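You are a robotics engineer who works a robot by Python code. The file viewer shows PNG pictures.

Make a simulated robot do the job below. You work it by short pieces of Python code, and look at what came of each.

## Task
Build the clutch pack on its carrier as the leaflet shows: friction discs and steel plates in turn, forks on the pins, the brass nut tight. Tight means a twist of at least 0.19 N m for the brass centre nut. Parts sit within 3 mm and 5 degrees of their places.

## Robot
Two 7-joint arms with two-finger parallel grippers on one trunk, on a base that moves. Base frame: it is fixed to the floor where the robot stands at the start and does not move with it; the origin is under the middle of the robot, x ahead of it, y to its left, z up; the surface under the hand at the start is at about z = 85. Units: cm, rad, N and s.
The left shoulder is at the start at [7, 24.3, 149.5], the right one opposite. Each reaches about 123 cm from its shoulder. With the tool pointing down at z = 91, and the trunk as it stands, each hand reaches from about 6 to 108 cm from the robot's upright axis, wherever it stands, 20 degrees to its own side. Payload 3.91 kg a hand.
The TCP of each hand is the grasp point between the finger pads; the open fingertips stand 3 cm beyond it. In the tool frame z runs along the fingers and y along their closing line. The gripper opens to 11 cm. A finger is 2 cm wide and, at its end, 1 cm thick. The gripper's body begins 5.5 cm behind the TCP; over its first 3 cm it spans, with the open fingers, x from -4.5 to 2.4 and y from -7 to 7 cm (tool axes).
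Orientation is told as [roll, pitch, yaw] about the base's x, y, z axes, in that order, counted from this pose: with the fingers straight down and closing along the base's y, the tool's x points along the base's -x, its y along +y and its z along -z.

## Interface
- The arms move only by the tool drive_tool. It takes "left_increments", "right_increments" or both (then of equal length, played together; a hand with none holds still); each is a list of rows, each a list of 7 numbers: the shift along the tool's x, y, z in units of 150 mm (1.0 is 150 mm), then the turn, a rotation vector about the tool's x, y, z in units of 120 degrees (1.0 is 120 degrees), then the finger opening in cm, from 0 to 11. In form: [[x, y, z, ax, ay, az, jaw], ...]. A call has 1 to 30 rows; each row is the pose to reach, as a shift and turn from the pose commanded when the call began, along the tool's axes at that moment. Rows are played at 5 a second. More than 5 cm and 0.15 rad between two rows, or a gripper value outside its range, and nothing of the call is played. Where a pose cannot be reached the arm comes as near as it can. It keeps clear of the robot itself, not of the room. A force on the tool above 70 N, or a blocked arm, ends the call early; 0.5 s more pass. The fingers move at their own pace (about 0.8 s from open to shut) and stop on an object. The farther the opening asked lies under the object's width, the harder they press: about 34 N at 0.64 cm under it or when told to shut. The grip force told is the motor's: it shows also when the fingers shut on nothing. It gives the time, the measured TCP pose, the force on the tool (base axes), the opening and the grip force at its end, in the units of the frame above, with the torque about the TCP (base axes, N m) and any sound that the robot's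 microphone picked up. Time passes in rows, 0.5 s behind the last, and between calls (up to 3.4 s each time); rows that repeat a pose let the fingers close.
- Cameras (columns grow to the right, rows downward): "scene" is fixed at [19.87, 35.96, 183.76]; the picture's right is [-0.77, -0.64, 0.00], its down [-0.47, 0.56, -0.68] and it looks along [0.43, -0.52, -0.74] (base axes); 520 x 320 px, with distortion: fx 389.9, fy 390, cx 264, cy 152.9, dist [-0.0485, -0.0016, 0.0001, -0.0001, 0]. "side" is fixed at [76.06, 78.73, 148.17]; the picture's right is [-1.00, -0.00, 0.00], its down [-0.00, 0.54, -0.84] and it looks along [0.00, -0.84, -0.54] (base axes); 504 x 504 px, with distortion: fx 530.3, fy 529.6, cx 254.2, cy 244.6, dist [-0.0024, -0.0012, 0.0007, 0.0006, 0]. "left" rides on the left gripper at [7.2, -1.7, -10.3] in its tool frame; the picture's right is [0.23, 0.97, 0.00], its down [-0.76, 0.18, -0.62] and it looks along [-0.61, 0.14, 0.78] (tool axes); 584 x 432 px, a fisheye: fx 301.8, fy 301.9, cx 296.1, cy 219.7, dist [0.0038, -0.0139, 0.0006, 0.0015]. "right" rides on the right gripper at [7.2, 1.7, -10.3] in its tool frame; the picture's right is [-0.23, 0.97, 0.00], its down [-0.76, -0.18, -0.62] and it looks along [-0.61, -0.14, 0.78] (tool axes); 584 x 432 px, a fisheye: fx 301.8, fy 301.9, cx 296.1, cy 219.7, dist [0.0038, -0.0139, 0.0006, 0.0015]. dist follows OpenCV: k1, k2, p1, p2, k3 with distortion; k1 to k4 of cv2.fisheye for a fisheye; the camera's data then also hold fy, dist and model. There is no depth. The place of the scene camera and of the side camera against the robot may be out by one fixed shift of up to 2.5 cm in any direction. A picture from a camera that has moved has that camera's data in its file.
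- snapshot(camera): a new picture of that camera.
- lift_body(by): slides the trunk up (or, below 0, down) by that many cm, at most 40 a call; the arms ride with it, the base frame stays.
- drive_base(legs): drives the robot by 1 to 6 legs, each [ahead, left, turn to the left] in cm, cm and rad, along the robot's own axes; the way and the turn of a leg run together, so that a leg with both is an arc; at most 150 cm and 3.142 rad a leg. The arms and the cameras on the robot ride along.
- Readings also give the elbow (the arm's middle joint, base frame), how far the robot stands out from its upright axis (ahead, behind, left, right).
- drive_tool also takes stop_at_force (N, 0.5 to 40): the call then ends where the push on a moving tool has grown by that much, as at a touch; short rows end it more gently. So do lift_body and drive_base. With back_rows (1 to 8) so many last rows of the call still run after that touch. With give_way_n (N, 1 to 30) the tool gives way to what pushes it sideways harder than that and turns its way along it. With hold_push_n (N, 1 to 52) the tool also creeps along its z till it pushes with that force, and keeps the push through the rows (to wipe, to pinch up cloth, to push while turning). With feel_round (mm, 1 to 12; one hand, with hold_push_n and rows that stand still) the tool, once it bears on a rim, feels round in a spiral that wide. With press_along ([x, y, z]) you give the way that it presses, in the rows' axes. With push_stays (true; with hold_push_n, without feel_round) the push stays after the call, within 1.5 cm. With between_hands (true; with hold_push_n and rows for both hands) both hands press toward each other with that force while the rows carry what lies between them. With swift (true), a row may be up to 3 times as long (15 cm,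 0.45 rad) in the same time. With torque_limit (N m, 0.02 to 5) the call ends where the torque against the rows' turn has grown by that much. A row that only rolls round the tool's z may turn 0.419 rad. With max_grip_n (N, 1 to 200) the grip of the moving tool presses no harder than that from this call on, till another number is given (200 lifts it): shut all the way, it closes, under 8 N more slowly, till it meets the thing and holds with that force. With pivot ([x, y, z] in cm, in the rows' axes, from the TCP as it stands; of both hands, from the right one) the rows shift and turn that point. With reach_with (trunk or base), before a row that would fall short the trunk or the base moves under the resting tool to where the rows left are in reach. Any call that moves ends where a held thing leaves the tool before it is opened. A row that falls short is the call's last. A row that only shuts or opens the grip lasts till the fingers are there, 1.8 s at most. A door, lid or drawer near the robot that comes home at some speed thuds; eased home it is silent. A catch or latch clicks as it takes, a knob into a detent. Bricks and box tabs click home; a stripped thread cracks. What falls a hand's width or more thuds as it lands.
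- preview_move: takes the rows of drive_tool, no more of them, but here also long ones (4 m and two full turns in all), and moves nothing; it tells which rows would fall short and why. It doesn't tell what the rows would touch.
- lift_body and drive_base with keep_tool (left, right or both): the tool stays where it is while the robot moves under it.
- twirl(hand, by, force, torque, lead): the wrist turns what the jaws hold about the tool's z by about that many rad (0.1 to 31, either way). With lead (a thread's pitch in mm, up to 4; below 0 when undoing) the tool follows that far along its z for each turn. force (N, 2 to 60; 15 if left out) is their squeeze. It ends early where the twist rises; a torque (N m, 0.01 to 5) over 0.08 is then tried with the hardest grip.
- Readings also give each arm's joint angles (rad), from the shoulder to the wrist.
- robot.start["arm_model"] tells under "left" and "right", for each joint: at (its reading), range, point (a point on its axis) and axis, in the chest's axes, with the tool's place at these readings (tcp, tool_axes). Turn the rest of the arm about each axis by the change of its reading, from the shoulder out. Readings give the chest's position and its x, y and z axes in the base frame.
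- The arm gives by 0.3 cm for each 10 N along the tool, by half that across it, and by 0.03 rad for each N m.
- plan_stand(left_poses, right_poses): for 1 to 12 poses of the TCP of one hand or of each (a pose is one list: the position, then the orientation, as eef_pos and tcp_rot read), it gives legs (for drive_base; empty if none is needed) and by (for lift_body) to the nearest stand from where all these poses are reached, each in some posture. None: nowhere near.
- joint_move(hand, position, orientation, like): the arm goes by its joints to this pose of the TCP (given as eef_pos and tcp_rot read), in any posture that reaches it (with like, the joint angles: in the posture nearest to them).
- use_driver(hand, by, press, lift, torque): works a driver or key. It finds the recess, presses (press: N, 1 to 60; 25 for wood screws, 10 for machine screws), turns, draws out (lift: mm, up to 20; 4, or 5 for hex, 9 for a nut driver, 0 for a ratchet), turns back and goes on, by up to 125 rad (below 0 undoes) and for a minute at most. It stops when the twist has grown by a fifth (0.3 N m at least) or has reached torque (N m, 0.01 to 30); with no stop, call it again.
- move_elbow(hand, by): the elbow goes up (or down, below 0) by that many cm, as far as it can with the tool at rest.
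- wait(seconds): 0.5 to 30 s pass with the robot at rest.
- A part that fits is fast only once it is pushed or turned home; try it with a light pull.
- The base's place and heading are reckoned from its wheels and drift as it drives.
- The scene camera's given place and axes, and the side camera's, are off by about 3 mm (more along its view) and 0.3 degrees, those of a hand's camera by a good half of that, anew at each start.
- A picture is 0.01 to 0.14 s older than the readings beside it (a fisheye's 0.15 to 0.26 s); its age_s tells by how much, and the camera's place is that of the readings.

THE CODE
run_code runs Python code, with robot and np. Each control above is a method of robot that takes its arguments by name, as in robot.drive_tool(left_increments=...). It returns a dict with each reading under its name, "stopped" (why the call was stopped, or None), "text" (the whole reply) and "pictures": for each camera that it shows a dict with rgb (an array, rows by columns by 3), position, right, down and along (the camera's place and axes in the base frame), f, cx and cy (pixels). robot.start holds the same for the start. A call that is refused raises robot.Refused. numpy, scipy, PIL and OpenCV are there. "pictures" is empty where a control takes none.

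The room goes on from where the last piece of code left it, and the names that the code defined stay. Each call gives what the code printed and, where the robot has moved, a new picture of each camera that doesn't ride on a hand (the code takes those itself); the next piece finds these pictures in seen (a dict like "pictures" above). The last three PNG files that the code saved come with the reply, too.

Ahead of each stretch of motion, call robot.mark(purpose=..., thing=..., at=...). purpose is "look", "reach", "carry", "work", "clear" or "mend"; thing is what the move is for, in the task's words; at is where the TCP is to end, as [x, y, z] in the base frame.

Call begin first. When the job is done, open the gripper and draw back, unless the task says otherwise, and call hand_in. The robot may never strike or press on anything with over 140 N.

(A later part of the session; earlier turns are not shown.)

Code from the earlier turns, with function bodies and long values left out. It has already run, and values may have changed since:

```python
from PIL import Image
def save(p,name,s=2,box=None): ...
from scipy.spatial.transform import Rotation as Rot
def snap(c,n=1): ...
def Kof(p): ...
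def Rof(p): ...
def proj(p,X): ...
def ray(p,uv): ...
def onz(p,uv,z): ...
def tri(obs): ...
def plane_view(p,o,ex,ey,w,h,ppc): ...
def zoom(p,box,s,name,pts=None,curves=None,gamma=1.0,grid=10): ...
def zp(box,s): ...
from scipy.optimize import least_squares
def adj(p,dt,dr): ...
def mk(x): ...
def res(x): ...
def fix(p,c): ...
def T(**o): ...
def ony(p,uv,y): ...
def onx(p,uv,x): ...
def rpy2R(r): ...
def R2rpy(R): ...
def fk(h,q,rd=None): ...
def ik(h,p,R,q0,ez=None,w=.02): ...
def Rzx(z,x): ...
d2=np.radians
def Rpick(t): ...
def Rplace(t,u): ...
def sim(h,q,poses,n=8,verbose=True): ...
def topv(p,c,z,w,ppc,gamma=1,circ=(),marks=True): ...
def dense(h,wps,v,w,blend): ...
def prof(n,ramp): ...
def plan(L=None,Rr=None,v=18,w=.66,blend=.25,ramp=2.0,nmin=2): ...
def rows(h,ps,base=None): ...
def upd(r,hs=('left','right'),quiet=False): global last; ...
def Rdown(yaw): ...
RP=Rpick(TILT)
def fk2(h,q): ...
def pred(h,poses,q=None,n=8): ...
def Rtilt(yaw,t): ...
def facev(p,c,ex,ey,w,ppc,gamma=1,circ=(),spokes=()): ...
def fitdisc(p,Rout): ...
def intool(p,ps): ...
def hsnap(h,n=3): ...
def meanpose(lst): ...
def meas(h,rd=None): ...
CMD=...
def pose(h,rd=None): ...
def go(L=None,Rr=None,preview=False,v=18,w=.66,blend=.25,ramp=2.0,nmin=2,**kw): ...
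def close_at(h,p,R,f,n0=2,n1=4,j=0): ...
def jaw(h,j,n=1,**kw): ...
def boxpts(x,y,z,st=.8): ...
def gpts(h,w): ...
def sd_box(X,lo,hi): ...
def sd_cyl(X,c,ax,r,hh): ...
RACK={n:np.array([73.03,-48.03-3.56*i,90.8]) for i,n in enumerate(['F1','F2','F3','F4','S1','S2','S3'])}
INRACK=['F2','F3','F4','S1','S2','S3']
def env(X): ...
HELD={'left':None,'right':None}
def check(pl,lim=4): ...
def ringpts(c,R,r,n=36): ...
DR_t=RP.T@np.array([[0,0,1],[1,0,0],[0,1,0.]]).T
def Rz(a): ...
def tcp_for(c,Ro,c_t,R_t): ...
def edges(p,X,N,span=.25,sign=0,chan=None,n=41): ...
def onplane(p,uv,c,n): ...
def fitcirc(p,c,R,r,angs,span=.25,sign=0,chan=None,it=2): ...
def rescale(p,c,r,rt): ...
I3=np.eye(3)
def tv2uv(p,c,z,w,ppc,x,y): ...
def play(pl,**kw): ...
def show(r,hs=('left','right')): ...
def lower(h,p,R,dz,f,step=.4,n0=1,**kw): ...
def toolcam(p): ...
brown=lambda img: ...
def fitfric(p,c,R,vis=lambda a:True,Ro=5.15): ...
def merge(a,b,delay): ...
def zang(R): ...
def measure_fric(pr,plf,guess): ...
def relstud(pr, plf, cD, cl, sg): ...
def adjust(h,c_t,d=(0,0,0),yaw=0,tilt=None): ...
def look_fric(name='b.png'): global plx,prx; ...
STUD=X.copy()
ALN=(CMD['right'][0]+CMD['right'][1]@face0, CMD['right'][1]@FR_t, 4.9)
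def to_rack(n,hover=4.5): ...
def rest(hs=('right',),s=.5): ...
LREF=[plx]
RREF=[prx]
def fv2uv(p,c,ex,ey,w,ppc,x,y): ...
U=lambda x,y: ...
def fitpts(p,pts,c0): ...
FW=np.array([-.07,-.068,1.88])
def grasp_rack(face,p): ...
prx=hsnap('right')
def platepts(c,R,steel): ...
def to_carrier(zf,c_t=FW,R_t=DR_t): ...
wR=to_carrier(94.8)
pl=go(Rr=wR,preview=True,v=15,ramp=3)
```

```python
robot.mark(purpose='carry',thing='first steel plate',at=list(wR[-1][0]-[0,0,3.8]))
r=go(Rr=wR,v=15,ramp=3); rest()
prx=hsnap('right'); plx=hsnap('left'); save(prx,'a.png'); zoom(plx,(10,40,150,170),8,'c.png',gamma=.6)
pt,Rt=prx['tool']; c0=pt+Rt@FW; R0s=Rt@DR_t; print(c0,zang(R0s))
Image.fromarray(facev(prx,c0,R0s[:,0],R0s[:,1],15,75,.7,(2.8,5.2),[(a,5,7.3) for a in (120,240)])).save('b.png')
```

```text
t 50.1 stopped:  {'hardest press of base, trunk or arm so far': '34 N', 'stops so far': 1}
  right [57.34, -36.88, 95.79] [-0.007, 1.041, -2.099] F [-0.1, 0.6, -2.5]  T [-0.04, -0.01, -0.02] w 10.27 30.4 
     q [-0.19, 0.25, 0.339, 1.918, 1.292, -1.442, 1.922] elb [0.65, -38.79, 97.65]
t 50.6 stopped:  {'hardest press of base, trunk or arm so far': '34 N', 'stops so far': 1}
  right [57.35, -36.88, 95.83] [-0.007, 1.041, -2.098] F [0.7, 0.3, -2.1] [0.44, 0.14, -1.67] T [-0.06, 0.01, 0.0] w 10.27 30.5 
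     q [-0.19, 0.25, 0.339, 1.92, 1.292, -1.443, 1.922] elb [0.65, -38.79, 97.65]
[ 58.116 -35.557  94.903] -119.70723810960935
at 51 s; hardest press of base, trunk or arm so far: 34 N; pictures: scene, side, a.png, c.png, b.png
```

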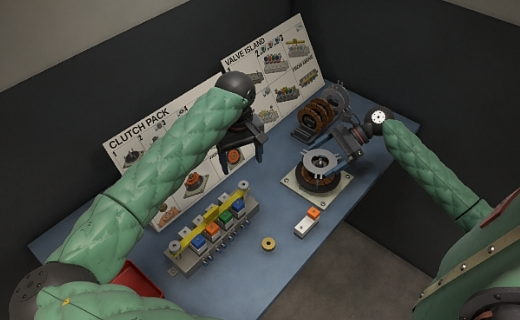

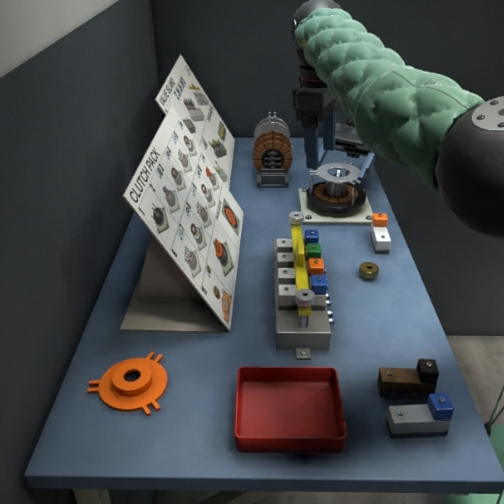

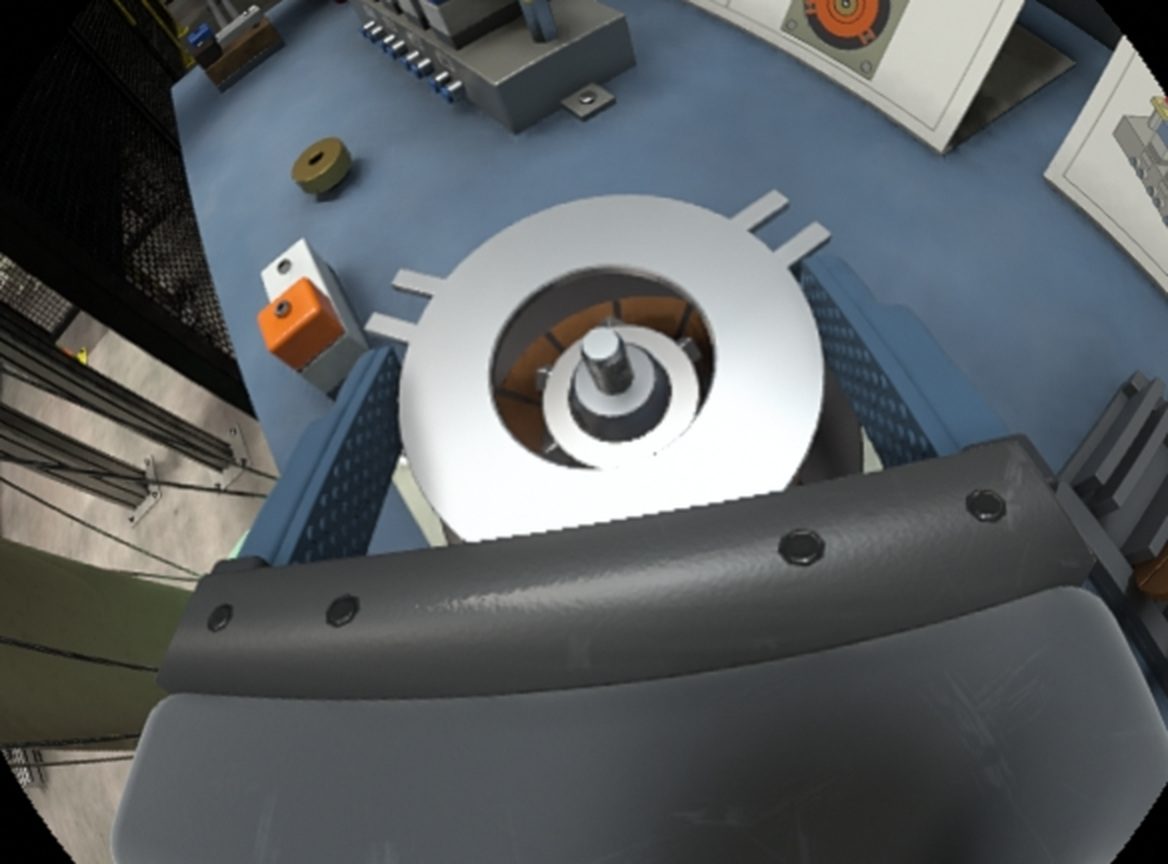

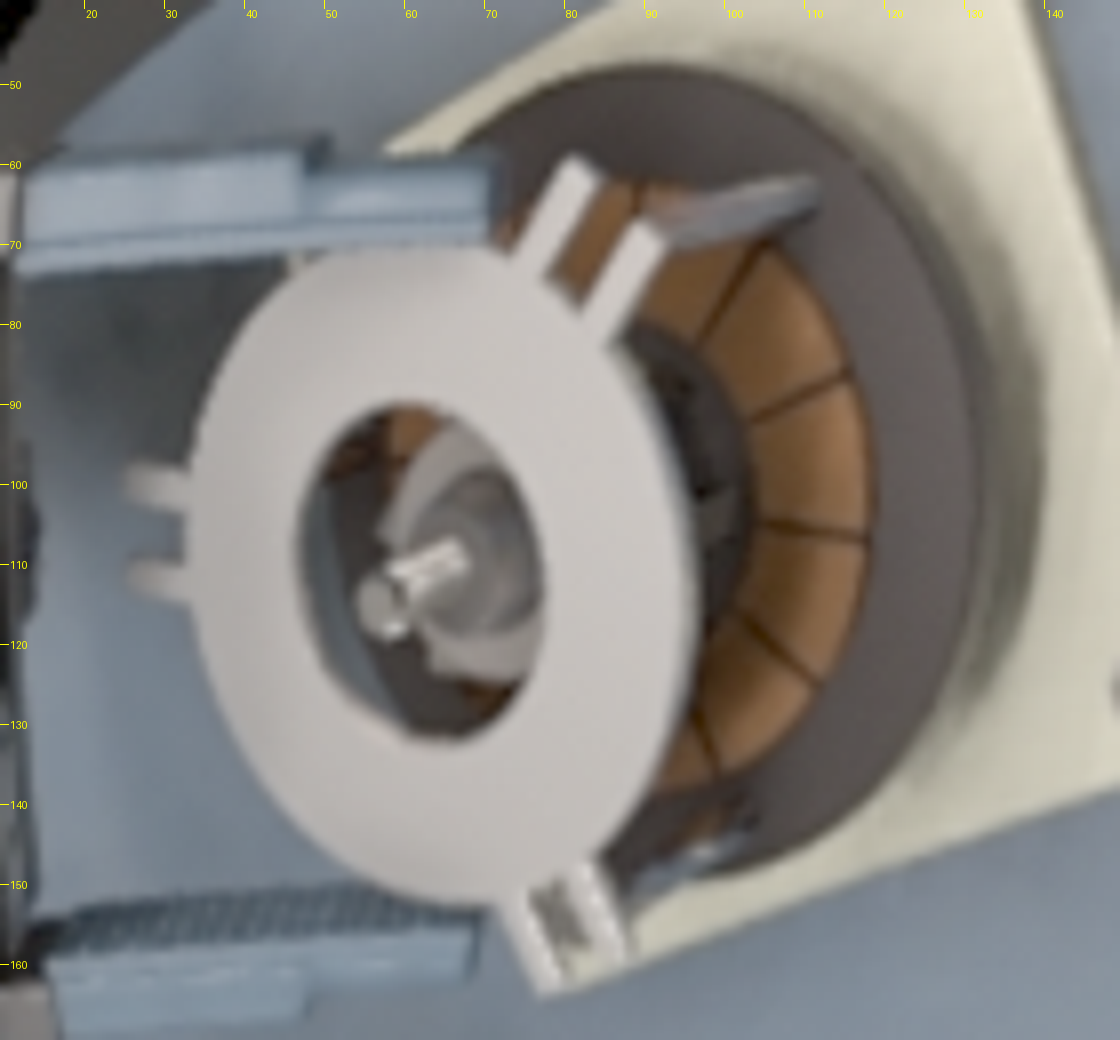

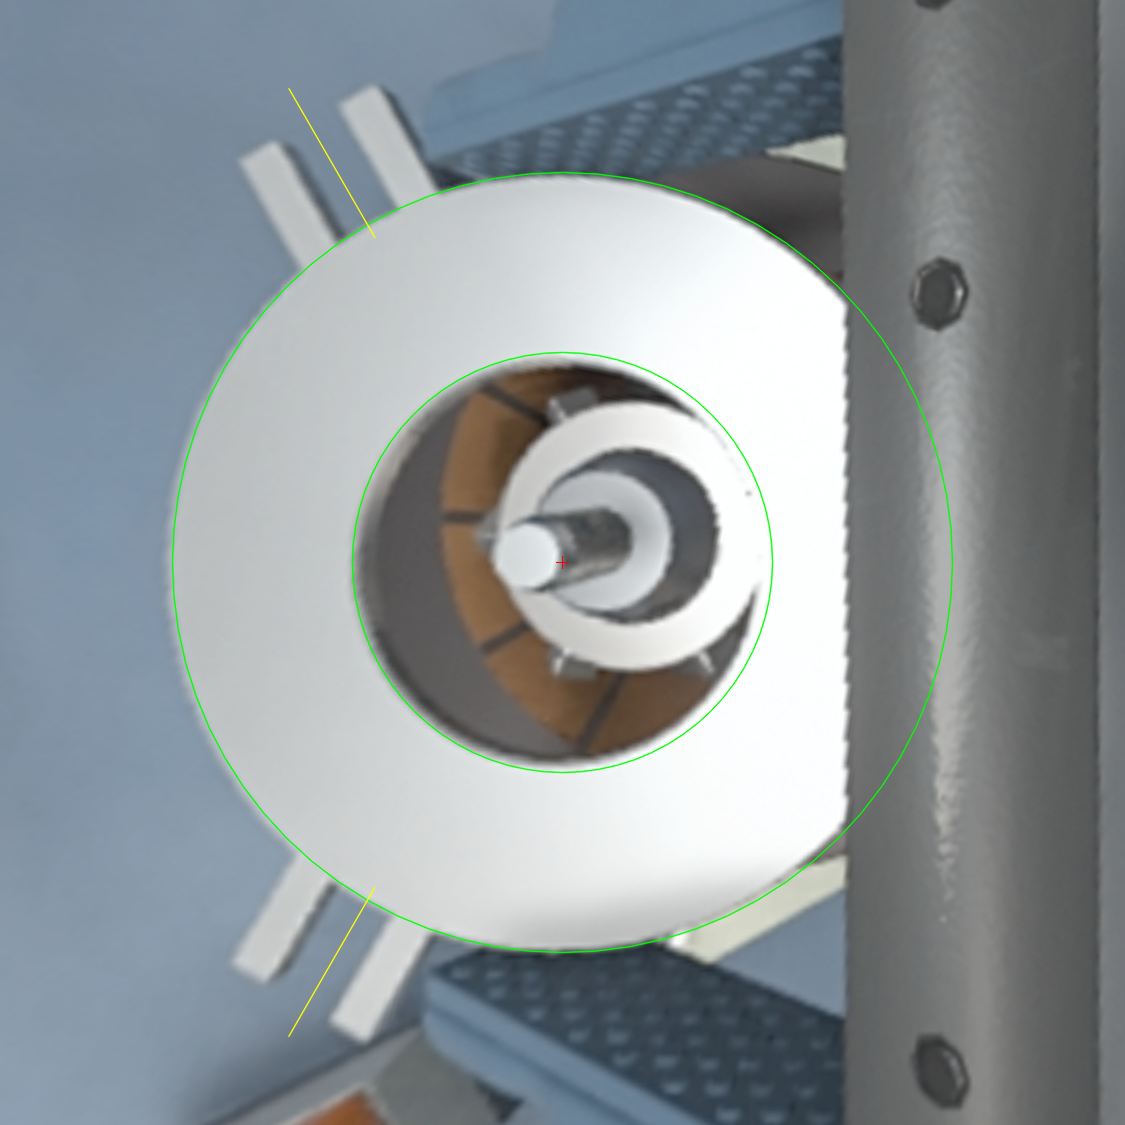

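```python
def fitsteel(p,c,R,aout,ain,forks=(120,240),Ro=5.18,Ri=2.7):
    c=np.array(c,float); R=np.array(R); sc=1.
    dirs=lambda a:np.c_[np.cos(d2(a)),np.sin(d2(a)),0*a]
    for span in (.35,.15,.12):
        No=dirs(aout)@R.T; Ni=dirs(ain)@R.T
        uo,_=edges(p,c+sc*Ro*No,No,span,-1); ui,_=edges(p,c+sc*Ri*Ni,Ni,span,1); FK=[]
        for a in forks:
            d=R@Rz(a)[:,0]; t=R@Rz(a)[:,1]; rr=np.arange(5.6,6.7,.15)[:,None]
            for off,sg in ((-1.02,1),(-.46,-1),(.46,1),(1.02,-1)):
                FK.append((a,off,edges(p,c+sc*(rr*d+off*t),np.tile(t,(len(rr),1)),min(span,.25),sg)[0]))
        def f(x):
            loc=lambda uv:(((onplane(p,uv,c,R[:,2])-c)@R-[x[0],x[1],0])@Rz(x[2]))/x[3]
            O=loc(uo);I=loc(ui); r=[np.hypot(O[:,0],O[:,1])-Ro,np.hypot(I[:,0],I[:,1])-Ri]
            for a,off,uv in FK: r.append((loc(uv)@Rz(a))[:,1]-off)
            return np.concatenate(r)
        s=least_squares(f,[0,0,0,sc],loss='cauchy',f_scale=.04); c=c+R[:,:2]@s.x[:2]; R=R@Rz(s.x[2]); sc=s.x[3]
    return c,R,sc,np.median(abs(s.fun))
def look_steel():
    global prx,plx
    prx=hsnap('right'); plx=hsnap('left'); pt,Rt=prx['tool']
    c,R,sc,e=fitsteel(prx,pt+Rt@FW,Rt@DR_t,np.r_[50:105:3.,135:226:3.,255:310:3.],np.r_[65:115:4.,235:325:4.])
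    c=rescale(prx,c,sc,1); print('right',c,zang(R)%360,sc,e,'in tool',Rt.T@(c-pt))
    cl,Rl,sc,e=fitsteel(plx,c,R,np.r_[15:85:3.,-55:-14:3.],np.r_[120:300:4.],forks=(240,0)); print('left',cl,zang(Rl)%360,sc,e)
    X,q=relstud(prx,plx,c,cl,STUD)
    return X-c,R,Rt.T@(c-pt)
d,RD,cur_t=look_steel()
print('cmd face',CMD['right'][0]+CMD['right'][1]@cur_t,ALN[0])
```

```text
right [ 58.148 -35.482  94.89 ] 239.83630531592073 0.9989557370259436 0.018830626300541553 in tool [-0.04  -0.077  1.957]
left [ 58.034 -35.087  94.889] 239.67360591817004 0.9719692662001672 0.046059751627430146
stud r 0.415 0.582 res [array([-0.1,  0.1]), array([0. , 0.1])] stud [ 58.301 -35.534  95.515] stud-disc [ 0.153 -0.052  0.625]
cmd face [ 58.154 -35.47   94.787] [ 58.121 -35.545  90.635]
at 51 s; hardest press of base, trunk or arm so far: 34 N; pictures: none, as the robot has not moved
```

```python
def insert(c_t,d,yaw,dz,f=5,first=.35):
    p1,R1=adjust('right',c_t,(d[0],d[1],-first),yaw)
    return lower('right',p1,R1,dz-first,f,step=.4)
r=insert(cur_t,(.14,-.07),0,3.95); rest()
prx=hsnap('right'); plx=hsnap('left'); save(prx,'a.png'); zoom(plx,(10,40,150,170),8,'c.png',gamma=.6)
```

```text
t 52.6 stopped: stopped in row 7 (right hand): the force on the tool changed by as much as was asked; the commanded  {'hardest press of base, trunk or arm so far': '34 N', 'stops so far': 1}
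  right [57.56, -37.12, 93.85] [-0.014, 1.04, -2.103] F [-0.3, -0.1, -2.8]  T [-0.04, 0.02, 0.06] w 10.27 29.8 
     q [-0.188, 0.248, 0.33, 1.88, 1.29, -1.428, 1.888] elb [0.77, -38.68, 97.61]
t 53.1 stopped:  {'hardest press of base, trunk or arm so far': '34 N', 'stops so far': 1}
  right [57.59, -37.17, 93.87] [-0.014, 1.041, -2.103] F [-1.6, 0.2, -1.9] [-0.92, -0.18, -2.08] T [-0.06, 0.0, 0.09] w 10.27 30.0 
     q [-0.187, 0.248, 0.33, 1.88, 1.29, -1.429, 1.89] elb [0.88, -38.59, 97.6]
at 53 s; hardest press of base, trunk or arm so far: 34 N; pictures: scene, side, a.png, c.png
```

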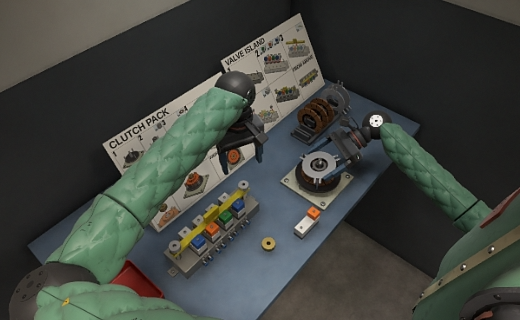

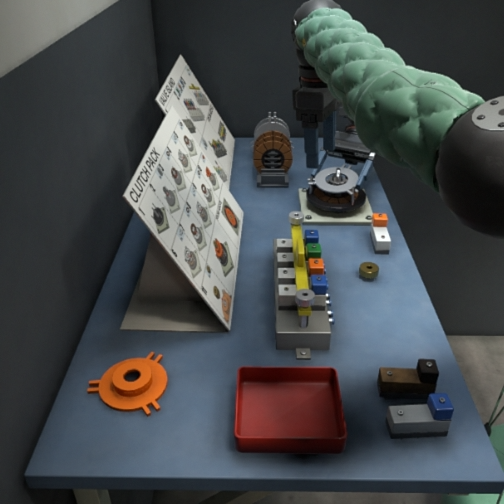

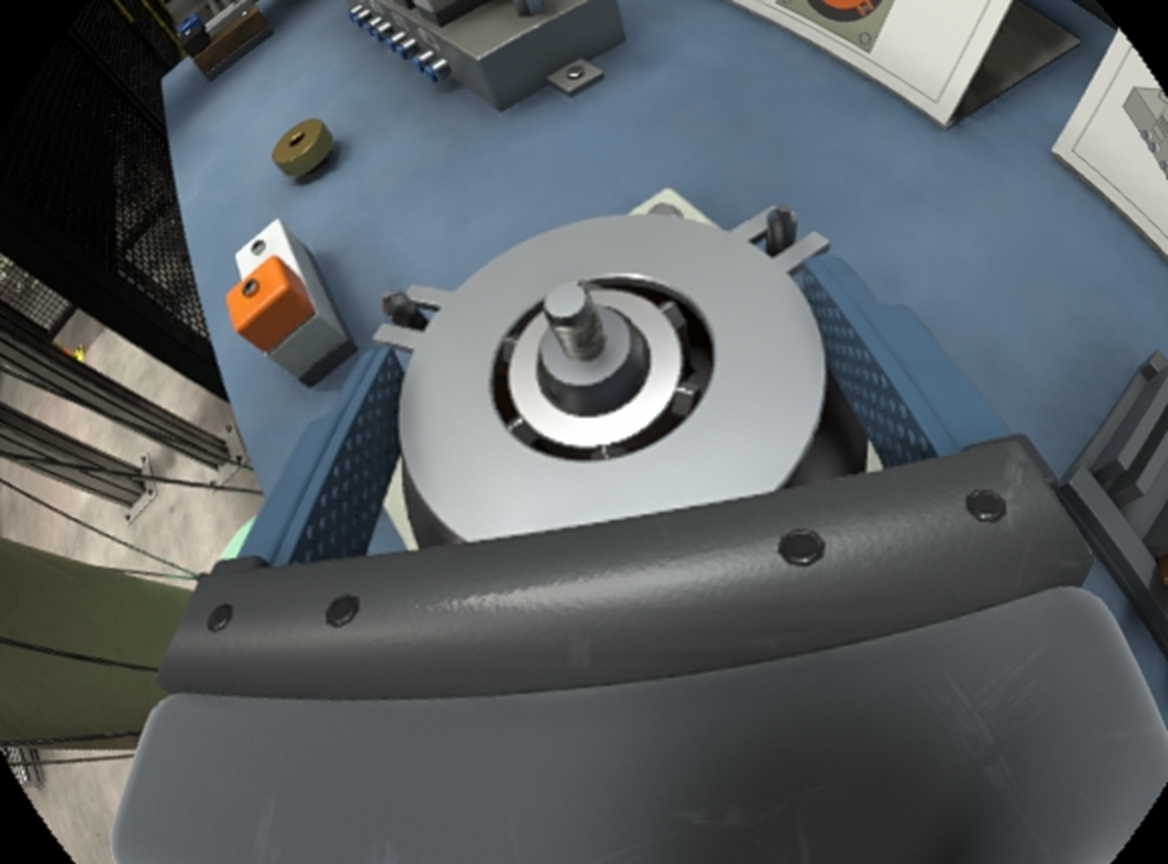

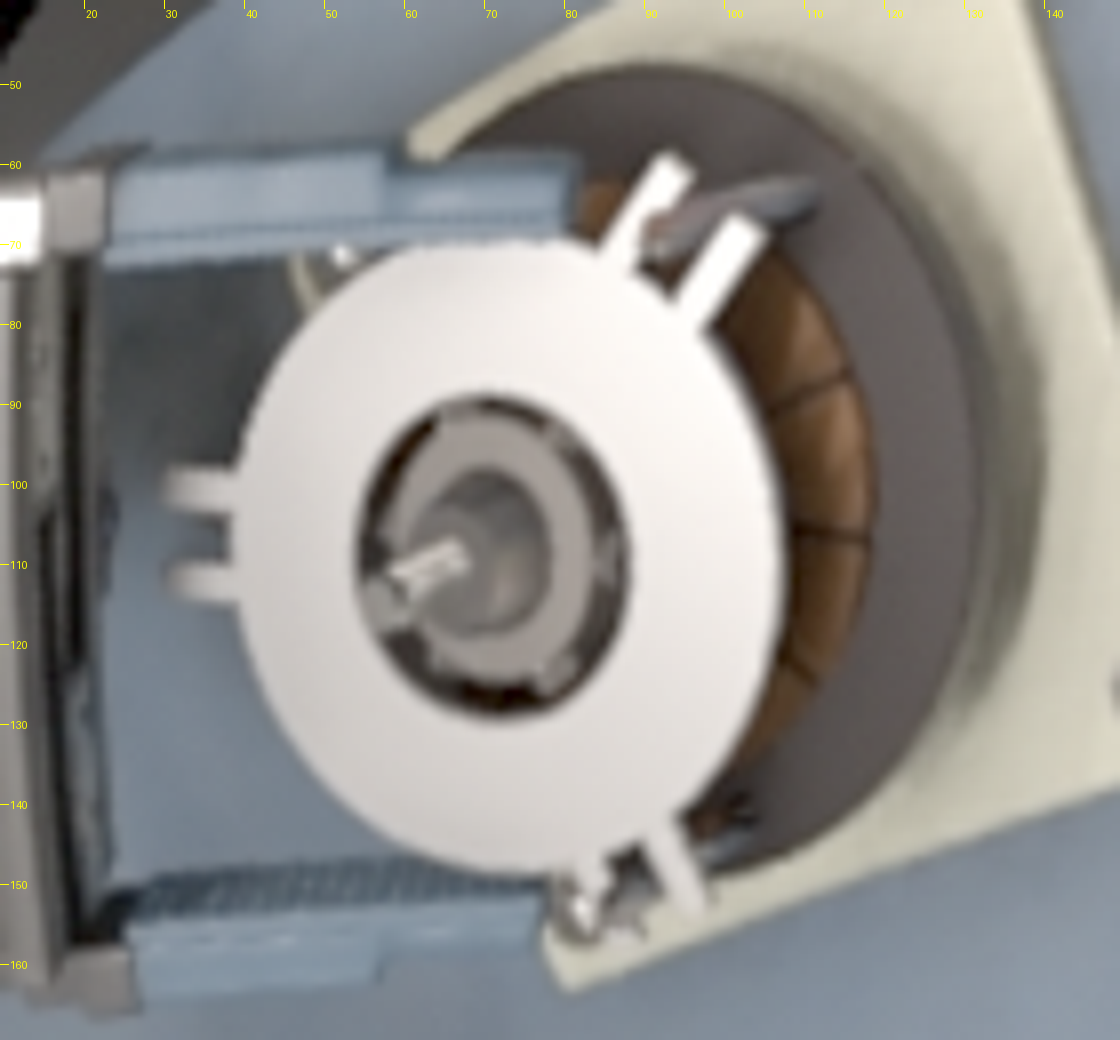

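```python
def fitsteel6(p,c,R,aout,ain,forks=(120,240),Ro=5.18,Ri=2.7,spans=(.35,.2,.12,.12)):
    c=np.array(c,float); R=np.array(R)
    dirs=lambda a:np.c_[np.cos(d2(a)),np.sin(d2(a)),0*a]
    for span in spans:
        No=dirs(aout)@R.T; Ni=dirs(ain)@R.T
        uo,_=edges(p,c+Ro*No,No,span,-1); ui,_=edges(p,c+Ri*Ni,Ni,span,1); FK=[]
        for a in forks:
            d=R@Rz(a)[:,0]; t=R@Rz(a)[:,1]; rr=np.arange(5.4,6.7,.15)[:,None]
            for off,sg in ((-1.02,1),(-.46,-1),(.46,1),(1.02,-1)):
                FK.append((a,off,edges(p,c+(rr*d+off*t),np.tile(t,(len(rr),1)),min(span,.25),sg)[0]))
        def f(x):
            Rn=R@Rot.from_rotvec(x[3:6]).as_matrix(); cn=c+x[:3]; loc=lambda uv:(onplane(p,uv,cn,Rn[:,2])-cn)@Rn
            O=loc(uo);I=loc(ui); r=[np.hypot(O[:,0],O[:,1])-Ro,np.hypot(I[:,0],I[:,1])-Ri]
            for a,off,uv in FK: r.append((loc(uv)@Rz(a))[:,1]-off)
            return np.concatenate(r)
        s=least_squares(f,np.zeros(6),loss='cauchy',f_scale=.03); c=c+s.x[:3]; R=R@Rot.from_rotvec(s.x[3:6]).as_matrix()
    return c,R,np.median(abs(s.fun))
AO=np.r_[50:105:3.,135:226:3.,255:310:3.]; AI=np.r_[-125:115:4.]
pt,Rt=prx['tool']
c,R,e=fitsteel6(prx,pt+Rt@cur_t,Rt@DR_t@Rot.from_rotvec([0,-d2(10),0]).as_matrix(),AO,AI)
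print(c,R[:,2],zang(R)%360,e,'in tool',Rt.T@(c-pt),np.degrees(Rot.from_matrix(DR_t.T@Rt.T@R).as_rotvec()))
ch,rh,e=fitcirc(prx,[58.25,-35.55,92.8],I3,2.06,np.r_[100:400:4.],span=.2,sign=-1); print('hub',ch,rh,e,rescale(prx,ch,rh,2.06))
X,q=relstud(prx,LREF[0],c,c,STUD)
cl,Rl,e=fitsteel6(plx,c,R,np.r_[15:85:3.,-55:-14:3.,135:226:3.],np.r_[120:300:4.],forks=(240,0)); print('left',cl,Rl[:,2],zang(Rl)%360,e)
Image.fromarray(np.hstack([facev(p,cl,Rl[:,0],Rl[:,1],15,50,.6,(),[(0,5,7.3)]) for p in (plx,LREF[0])])).save('a.png')
Image.fromarray(facev(prx,c,R[:,0],R[:,1],15,75,.7,(2.7,5.18),[(a,5,7.3) for a in (120,240)])).save('b.png')
cS,RS=c,R
```

```text
[ 58.461 -35.45   92.899] [0.082 0.143 0.986] 240.12013944150885 0.017945588938597545 in tool [-0.039 -0.069  1.996] [ 0.389 -9.118 -0.143]
hub [ 58.29  -35.405  92.8  ] 2.0967035109300207 0.007041829364037966 [ 58.257 -35.525  93.015]
stud r 0.401 0.49 res [array([-1.3,  0.8]), array([0.1, 0.5])] stud [ 58.245 -35.359  95.434] stud-disc [-0.216  0.091  2.534]
left [ 58.383 -35.361  92.871] [0.105 0.114 0.988] 239.7845377786174 0.0299388353921044
at 53 s; hardest press of base, trunk or arm so far: 34 N; pictures: a.png, b.png
```

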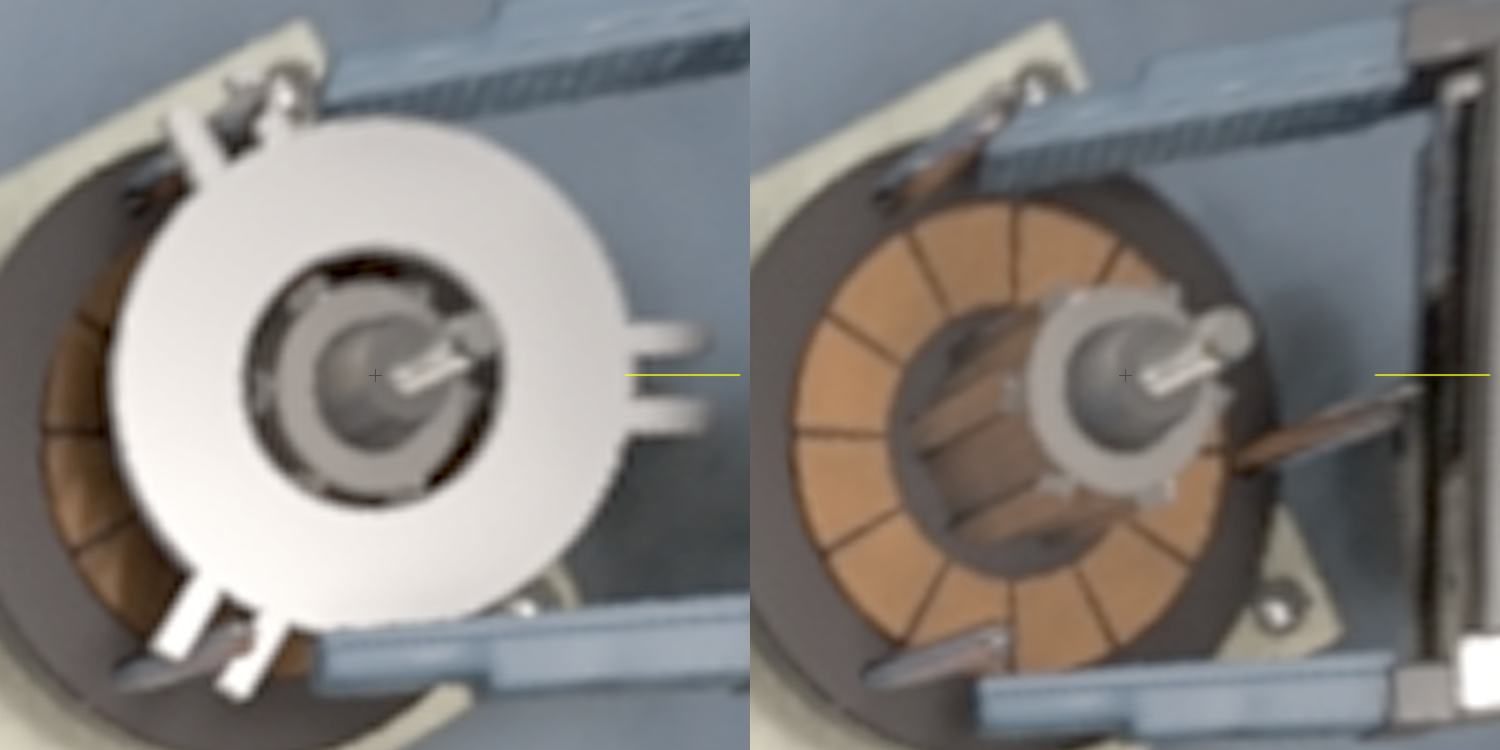

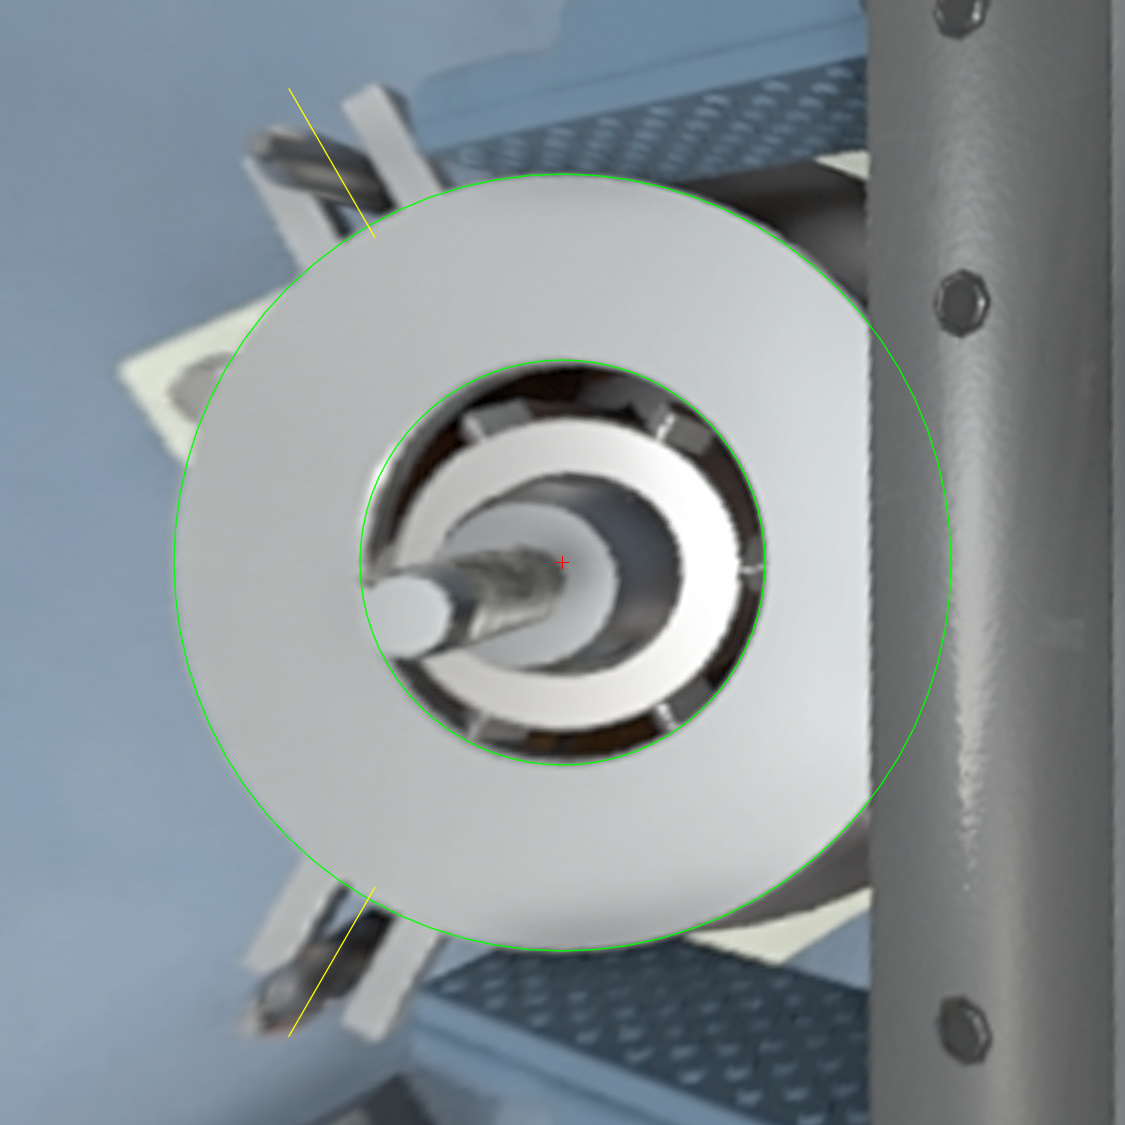

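```python
cur_t=Rt.T@(cS-pt); CR_t=Rt.T@RS
def look6(show_=True):
    global prx,plx,cur_t,CR_t
    prx=hsnap('right'); plx=hsnap('left'); pt,Rt=prx['tool']
    c,R,e=fitsteel6(prx,pt+Rt@cur_t,Rt@CR_t,AO,AI); cur_t=Rt.T@(c-pt); CR_t=Rt.T@R
    print('plate',c,R[:,2],zang(R)%360,round(e,3),'in tool',cur_t,np.degrees(Rot.from_matrix(DR_t.T@CR_t).as_rotvec()))
    ch,rh,e=fitcirc(prx,[58.25,-35.55,92.9],I3,2.06,np.r_[100:400:4.],span=.2,sign=-1,it=3); H=rescale(prx,ch,rh,2.065); print('hub',H,round(e,3),'hub-plate',H-c)
    cl,Rl,e=fitsteel6(plx,c,R,np.r_[15:85:3.,-55:-14:3.,135:226:3.],np.r_[120:300:4.],forks=(240,0)); print('left',cl,Rl[:,2],zang(Rl)%360,e)
    Image.fromarray(np.hstack([facev(prx,c,R[:,0],R[:,1],15,52,.7,(2.7,),[(a,5,7.3) for a in (120,240)]),facev(plx,cl,Rl[:,0],Rl[:,1],15,52,.6)])).save('b.png')
    return H-c,R
robot.mark(purpose='mend',thing='first steel plate',at=list(CMD['right'][0]-[0.2,0,2]))
r=go(Rr=[adjust('right',cur_t,(-.19,-.03,.05),-.25)],v=2); rest()
d,RD=look6()
```

```text
t 53.7 stopped:  {'hardest press of base, trunk or arm so far': '34 N', 'stops so far': 1}
  right [57.54, -36.99, 93.91] [-0.013, 1.048, -2.108] F [0.5, -0.8, -2.3]  T [-0.01, 0.0, 0.03] w 10.27 30.6 
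     q [-0.192, 0.243, 0.335, 1.883, 1.293, -1.422, 1.887] elb [0.23, -38.4, 97.55]
t 54.2 stopped:  {'hardest press of base, trunk or arm so far': '34 N', 'stops so far': 1}
  right [57.55, -37.0, 93.91] [-0.013, 1.048, -2.108] F [-1.0, 0.0, -1.7] [-0.33, 0.23, -1.9] T [-0.04, 0.02, 0.03] w 10.27 30.2 
     q [-0.192, 0.243, 0.335, 1.881, 1.293, -1.422, 1.887] elb [0.23, -38.4, 97.55]
plate [ 58.328 -35.469  92.692] [0.079 0.138 0.987] 239.75814623467807 0.018 in tool [-0.042 -0.064  2.001] [ 0.265 -9.13  -0.047]
hub [ 58.217 -35.558  92.819] 0.013 hub-plate [-0.11  -0.089  0.127]
left [ 58.264 -35.339  92.864] [0.1   0.107 0.989] 239.28660823185555 0.03060893114478158
at 54 s; hardest press of base, trunk or arm so far: 34 N; pictures: scene, side, b.png
```

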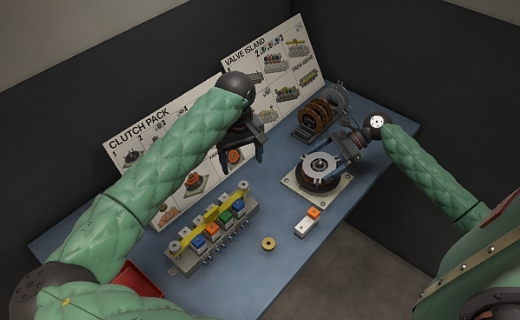

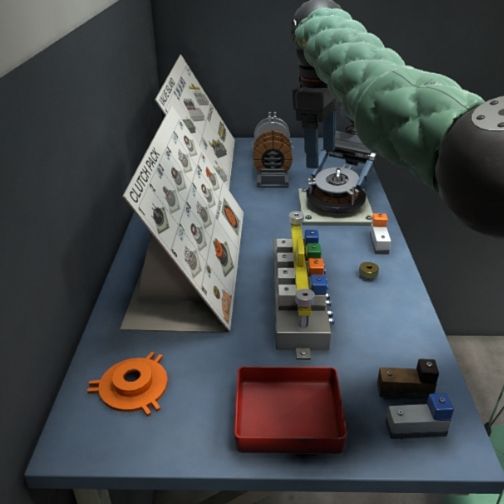

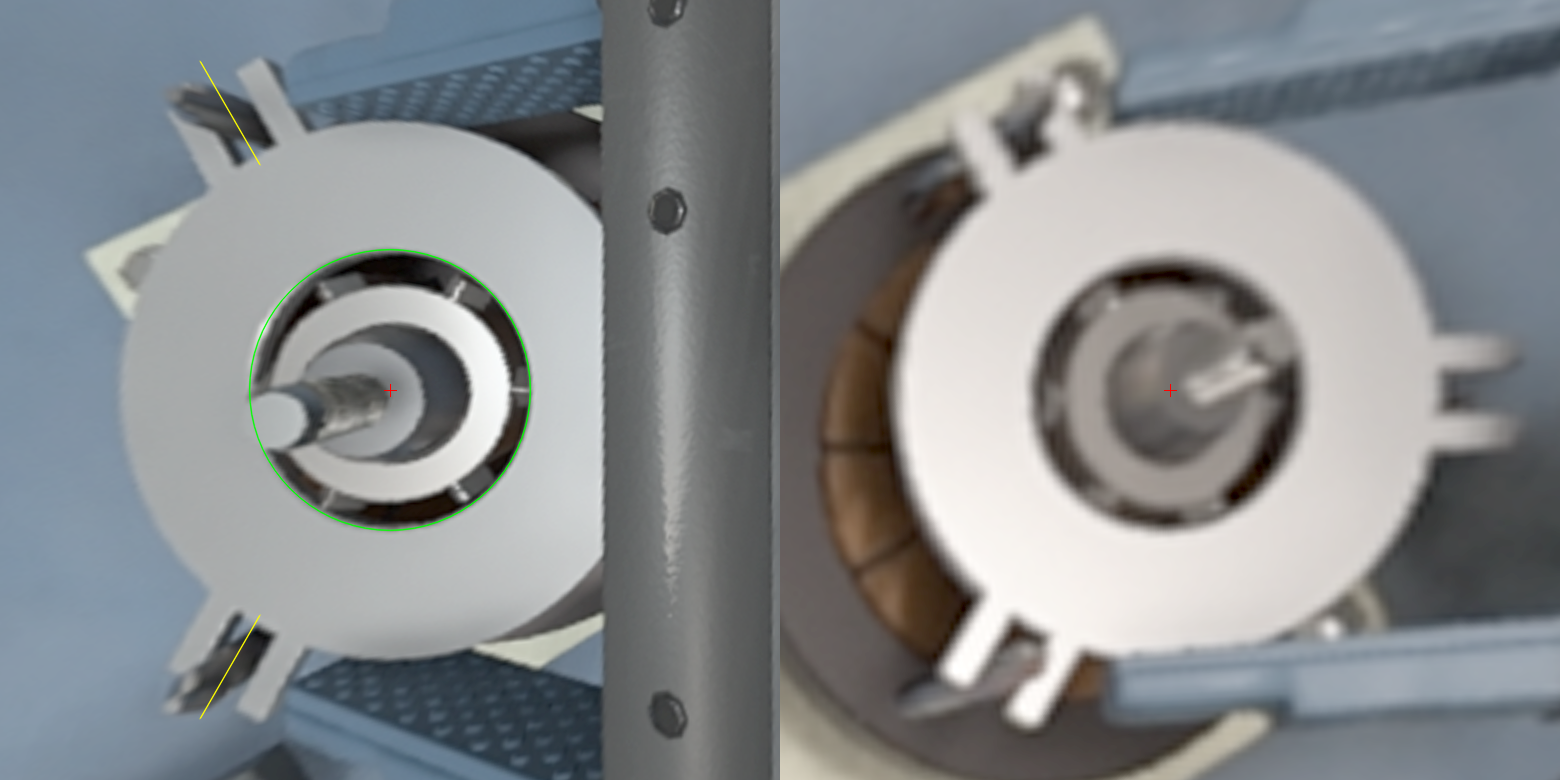

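```python
n=RD[:,2]; tv=np.cross(n,[0,0,1])
ps=[adjust('right',cur_t,np.array([-.09,-.06,0])*min(1,2*s),0,tv*s)+(0,) for s in (.1,.3,.5,.7,.9,1)]
r=play({'right':ps},stop_at_force=4); rest()
d,RD=look6()
```

```text
t 55.9 stopped:  {'hardest press of base, trunk or arm so far': '34 N', 'stops so far': 1}
  right [57.45, -37.34, 93.59] [-0.006, 1.207, -2.103] F [1.6, 2.1, -2.1]  T [0.02, -0.02, -0.04] w 10.27 30.0 
     q [-0.19, 0.201, 0.38, 1.827, 1.436, -1.421, 1.78] elb [0.59, -36.35, 96.94]
t 56.4 stopped:  {'hardest press of base, trunk or arm so far': '34 N', 'stops so far': 1}
  right [57.45, -37.34, 93.6] [-0.007, 1.208, -2.103] F [1.0, 2.3, -1.5] [0.95, 2.1, -1.53] T [0.03, -0.01, 0.05] w 10.27 30.4 
     q [-0.19, 0.201, 0.38, 1.827, 1.436, -1.421, 1.782] elb [0.59, -36.35, 96.94]
plate [ 58.333 -35.532  92.846] [-0.002  0.002  1.   ] 239.85507887177624 0.019 in tool [-0.038 -0.061  2.003] [ 0.194 -9.162  0.009]
hub [ 58.286 -35.581  92.984] 0.017 hub-plate [-0.047 -0.05   0.138]
left [ 58.191 -35.491  92.72 ] [ 0.018 -0.011  1.   ] 239.14638351047074 0.03349104412499973
at 56 s; hardest press of base, trunk or arm so far: 34 N; pictures: scene, side, b.png
```

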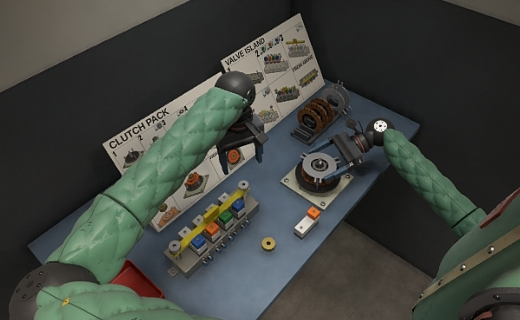

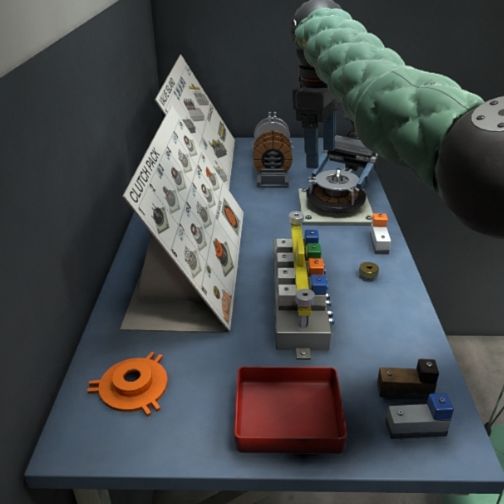

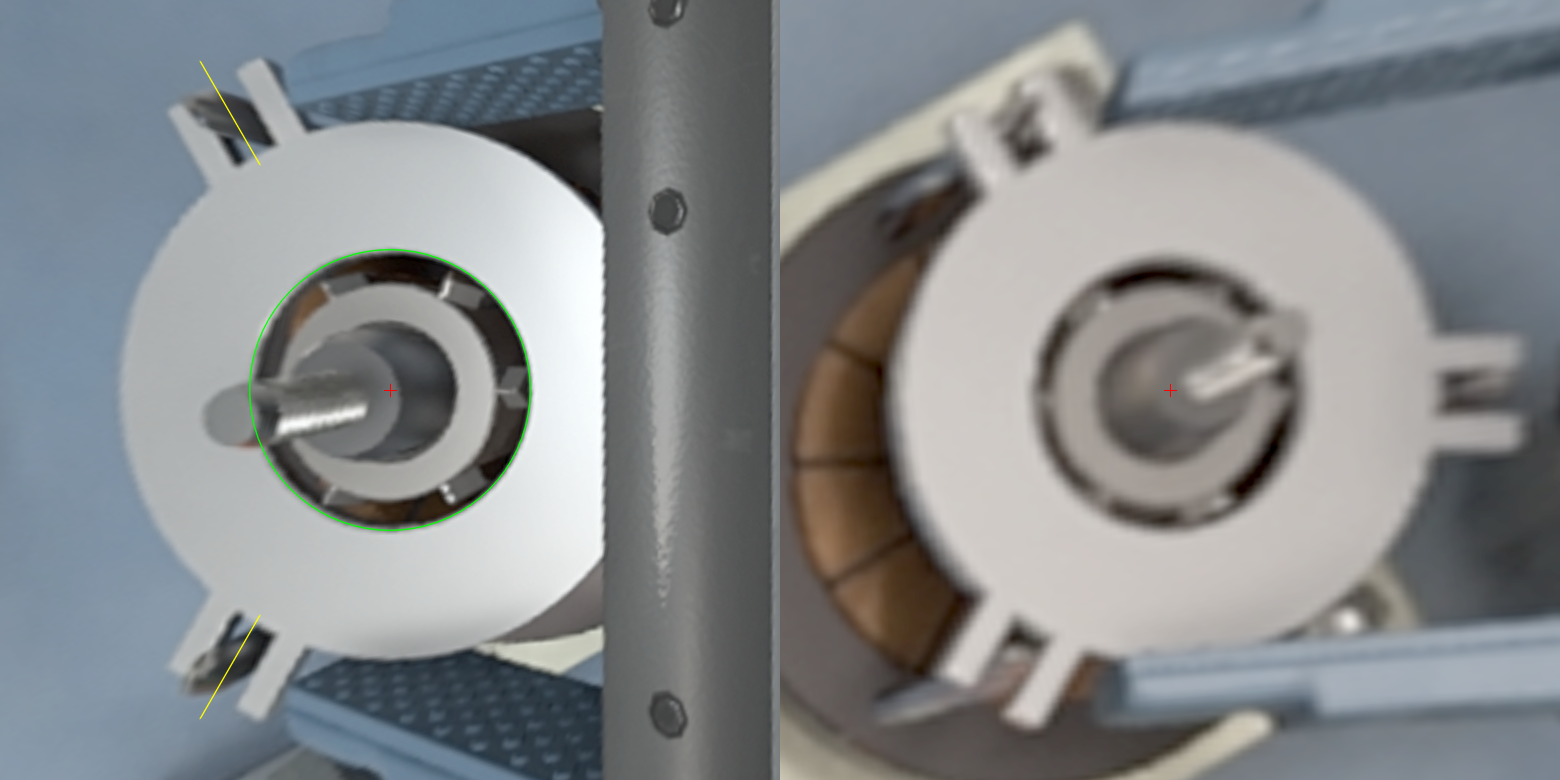

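```python
robot.mark(purpose='carry',thing='first steel plate',at=list(CMD['right'][0]-[0,0,1.9]))
r=insert(cur_t,(.05,.11),0,1.9,first=.05); rest()
prx=hsnap('right'); pt,Rt=prx['tool']
c,R,e=fitsteel6(prx,pt+Rt@cur_t,Rt@CR_t,np.r_[50:105:3.,135:160:3.,205:226:3.,255:310:3.],np.r_[-80:80:4.]); print(c,R[:,2],e)
save(prx,'a.png')
```

```text
t 58.2 stopped: stopped in row 6 (right hand): the force on the tool changed by as much as was asked; the commanded  {'hardest press of base, trunk or arm so far': '34 N', 'stops so far': 1}
  right [57.39, -37.3, 92.29] [-0.003, 1.209, -2.098] F [0.6, -1.5, -2.2]  T [0.01, -0.01, -0.11] w 10.27 30.7 
     q [-0.192, 0.199, 0.375, 1.806, 1.435, -1.412, 1.756] elb [0.14, -36.42, 96.66]
t 58.7 stopped:  {'hardest press of base, trunk or arm so far': '34 N', 'stops so far': 1}
  right [57.39, -37.3, 92.28] [-0.003, 1.209, -2.099] F [5.2, -1.7, -3.9] [3.09, -0.58, -2.65] T [-0.02, -0.04, 0.23] w 10.27 29.6 
     q [-0.192, 0.197, 0.375, 1.806, 1.435, -1.412, 1.756] elb [0.1, -35.95, 96.85]
[ 58.259 -35.507  91.578] [-0.002  0.007  1.   ] 0.018166706414622036
at 59 s; hardest press of base, trunk or arm so far: 34 N; pictures: scene, side, a.png
```

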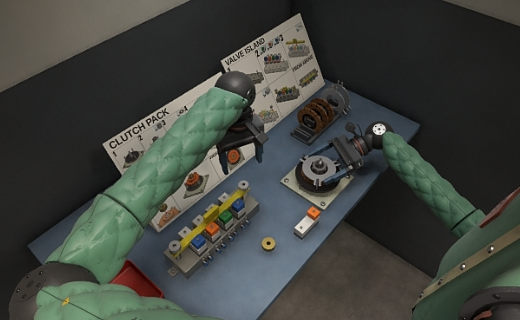

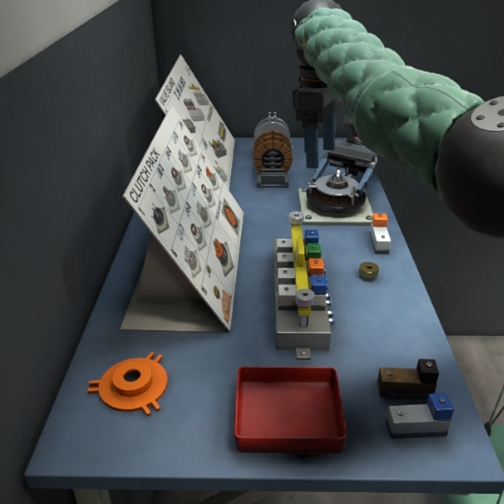

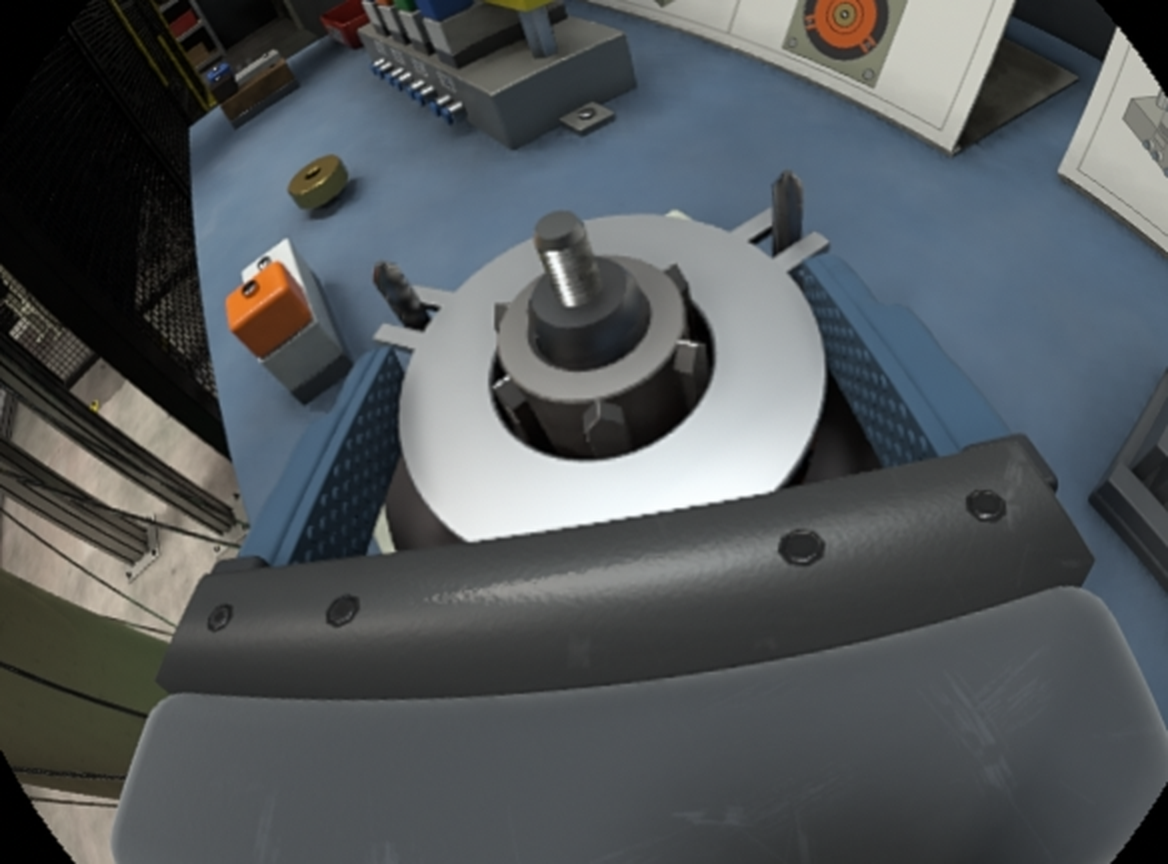

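```python
def stackview(name='c.png'):
    global prx,plx
    prx=hsnap('right'); plx=hsnap('left'); save(prx,'a.png'); zoom(plx,(10,40,150,170),8,name,gamma=.6); LREF.append(plx); RREF.append(prx)
p1,R1=adjust('right',cur_t,(.08,-.02,-.05))
r=play({'right':[(p1,R1,0),(p1-[0,0,.3],R1,0),(p1-[0,0,.55],R1,0),(p1-[0,0,.55],R1,11),(p1-[0,0,.55],R1,11)]}); HELD['right']=None
rest(); stackview()
```

```text
t 59.9 stopped:  {'hardest press of base, trunk or arm so far': '34 N', 'stops so far': 1}
  right [57.4, -37.02, 91.64] [-0.01, 1.208, -2.105] F [-0.3, -0.6, 0.0] [-0.08, 0.13, -0.29] T [0.01, 0.01, -0.01] w 11.01 0.0 
     q [-0.188, 0.197, 0.372, 1.792, 1.433, -1.408, 1.749] elb [0.77, -35.97, 97.37]
t 60.4 stopped:  {'hardest press of base, trunk or arm so far': '34 N', 'stops so far': 1}
  right [57.41, -37.03, 91.64] [-0.01, 1.208, -2.105] F [0.2, -0.3, 0.4] [-0.09, 0.11, -0.04] T [-0.01, 0.0, 0.01] w 11.01 0.1 
     q [-0.188, 0.197, 0.372, 1.792, 1.433, -1.408, 1.749] elb [0.77, -35.97, 97.37]
at 60 s; hardest press of base, trunk or arm so far: 34 N; pictures: scene, side, a.png, c.png
```

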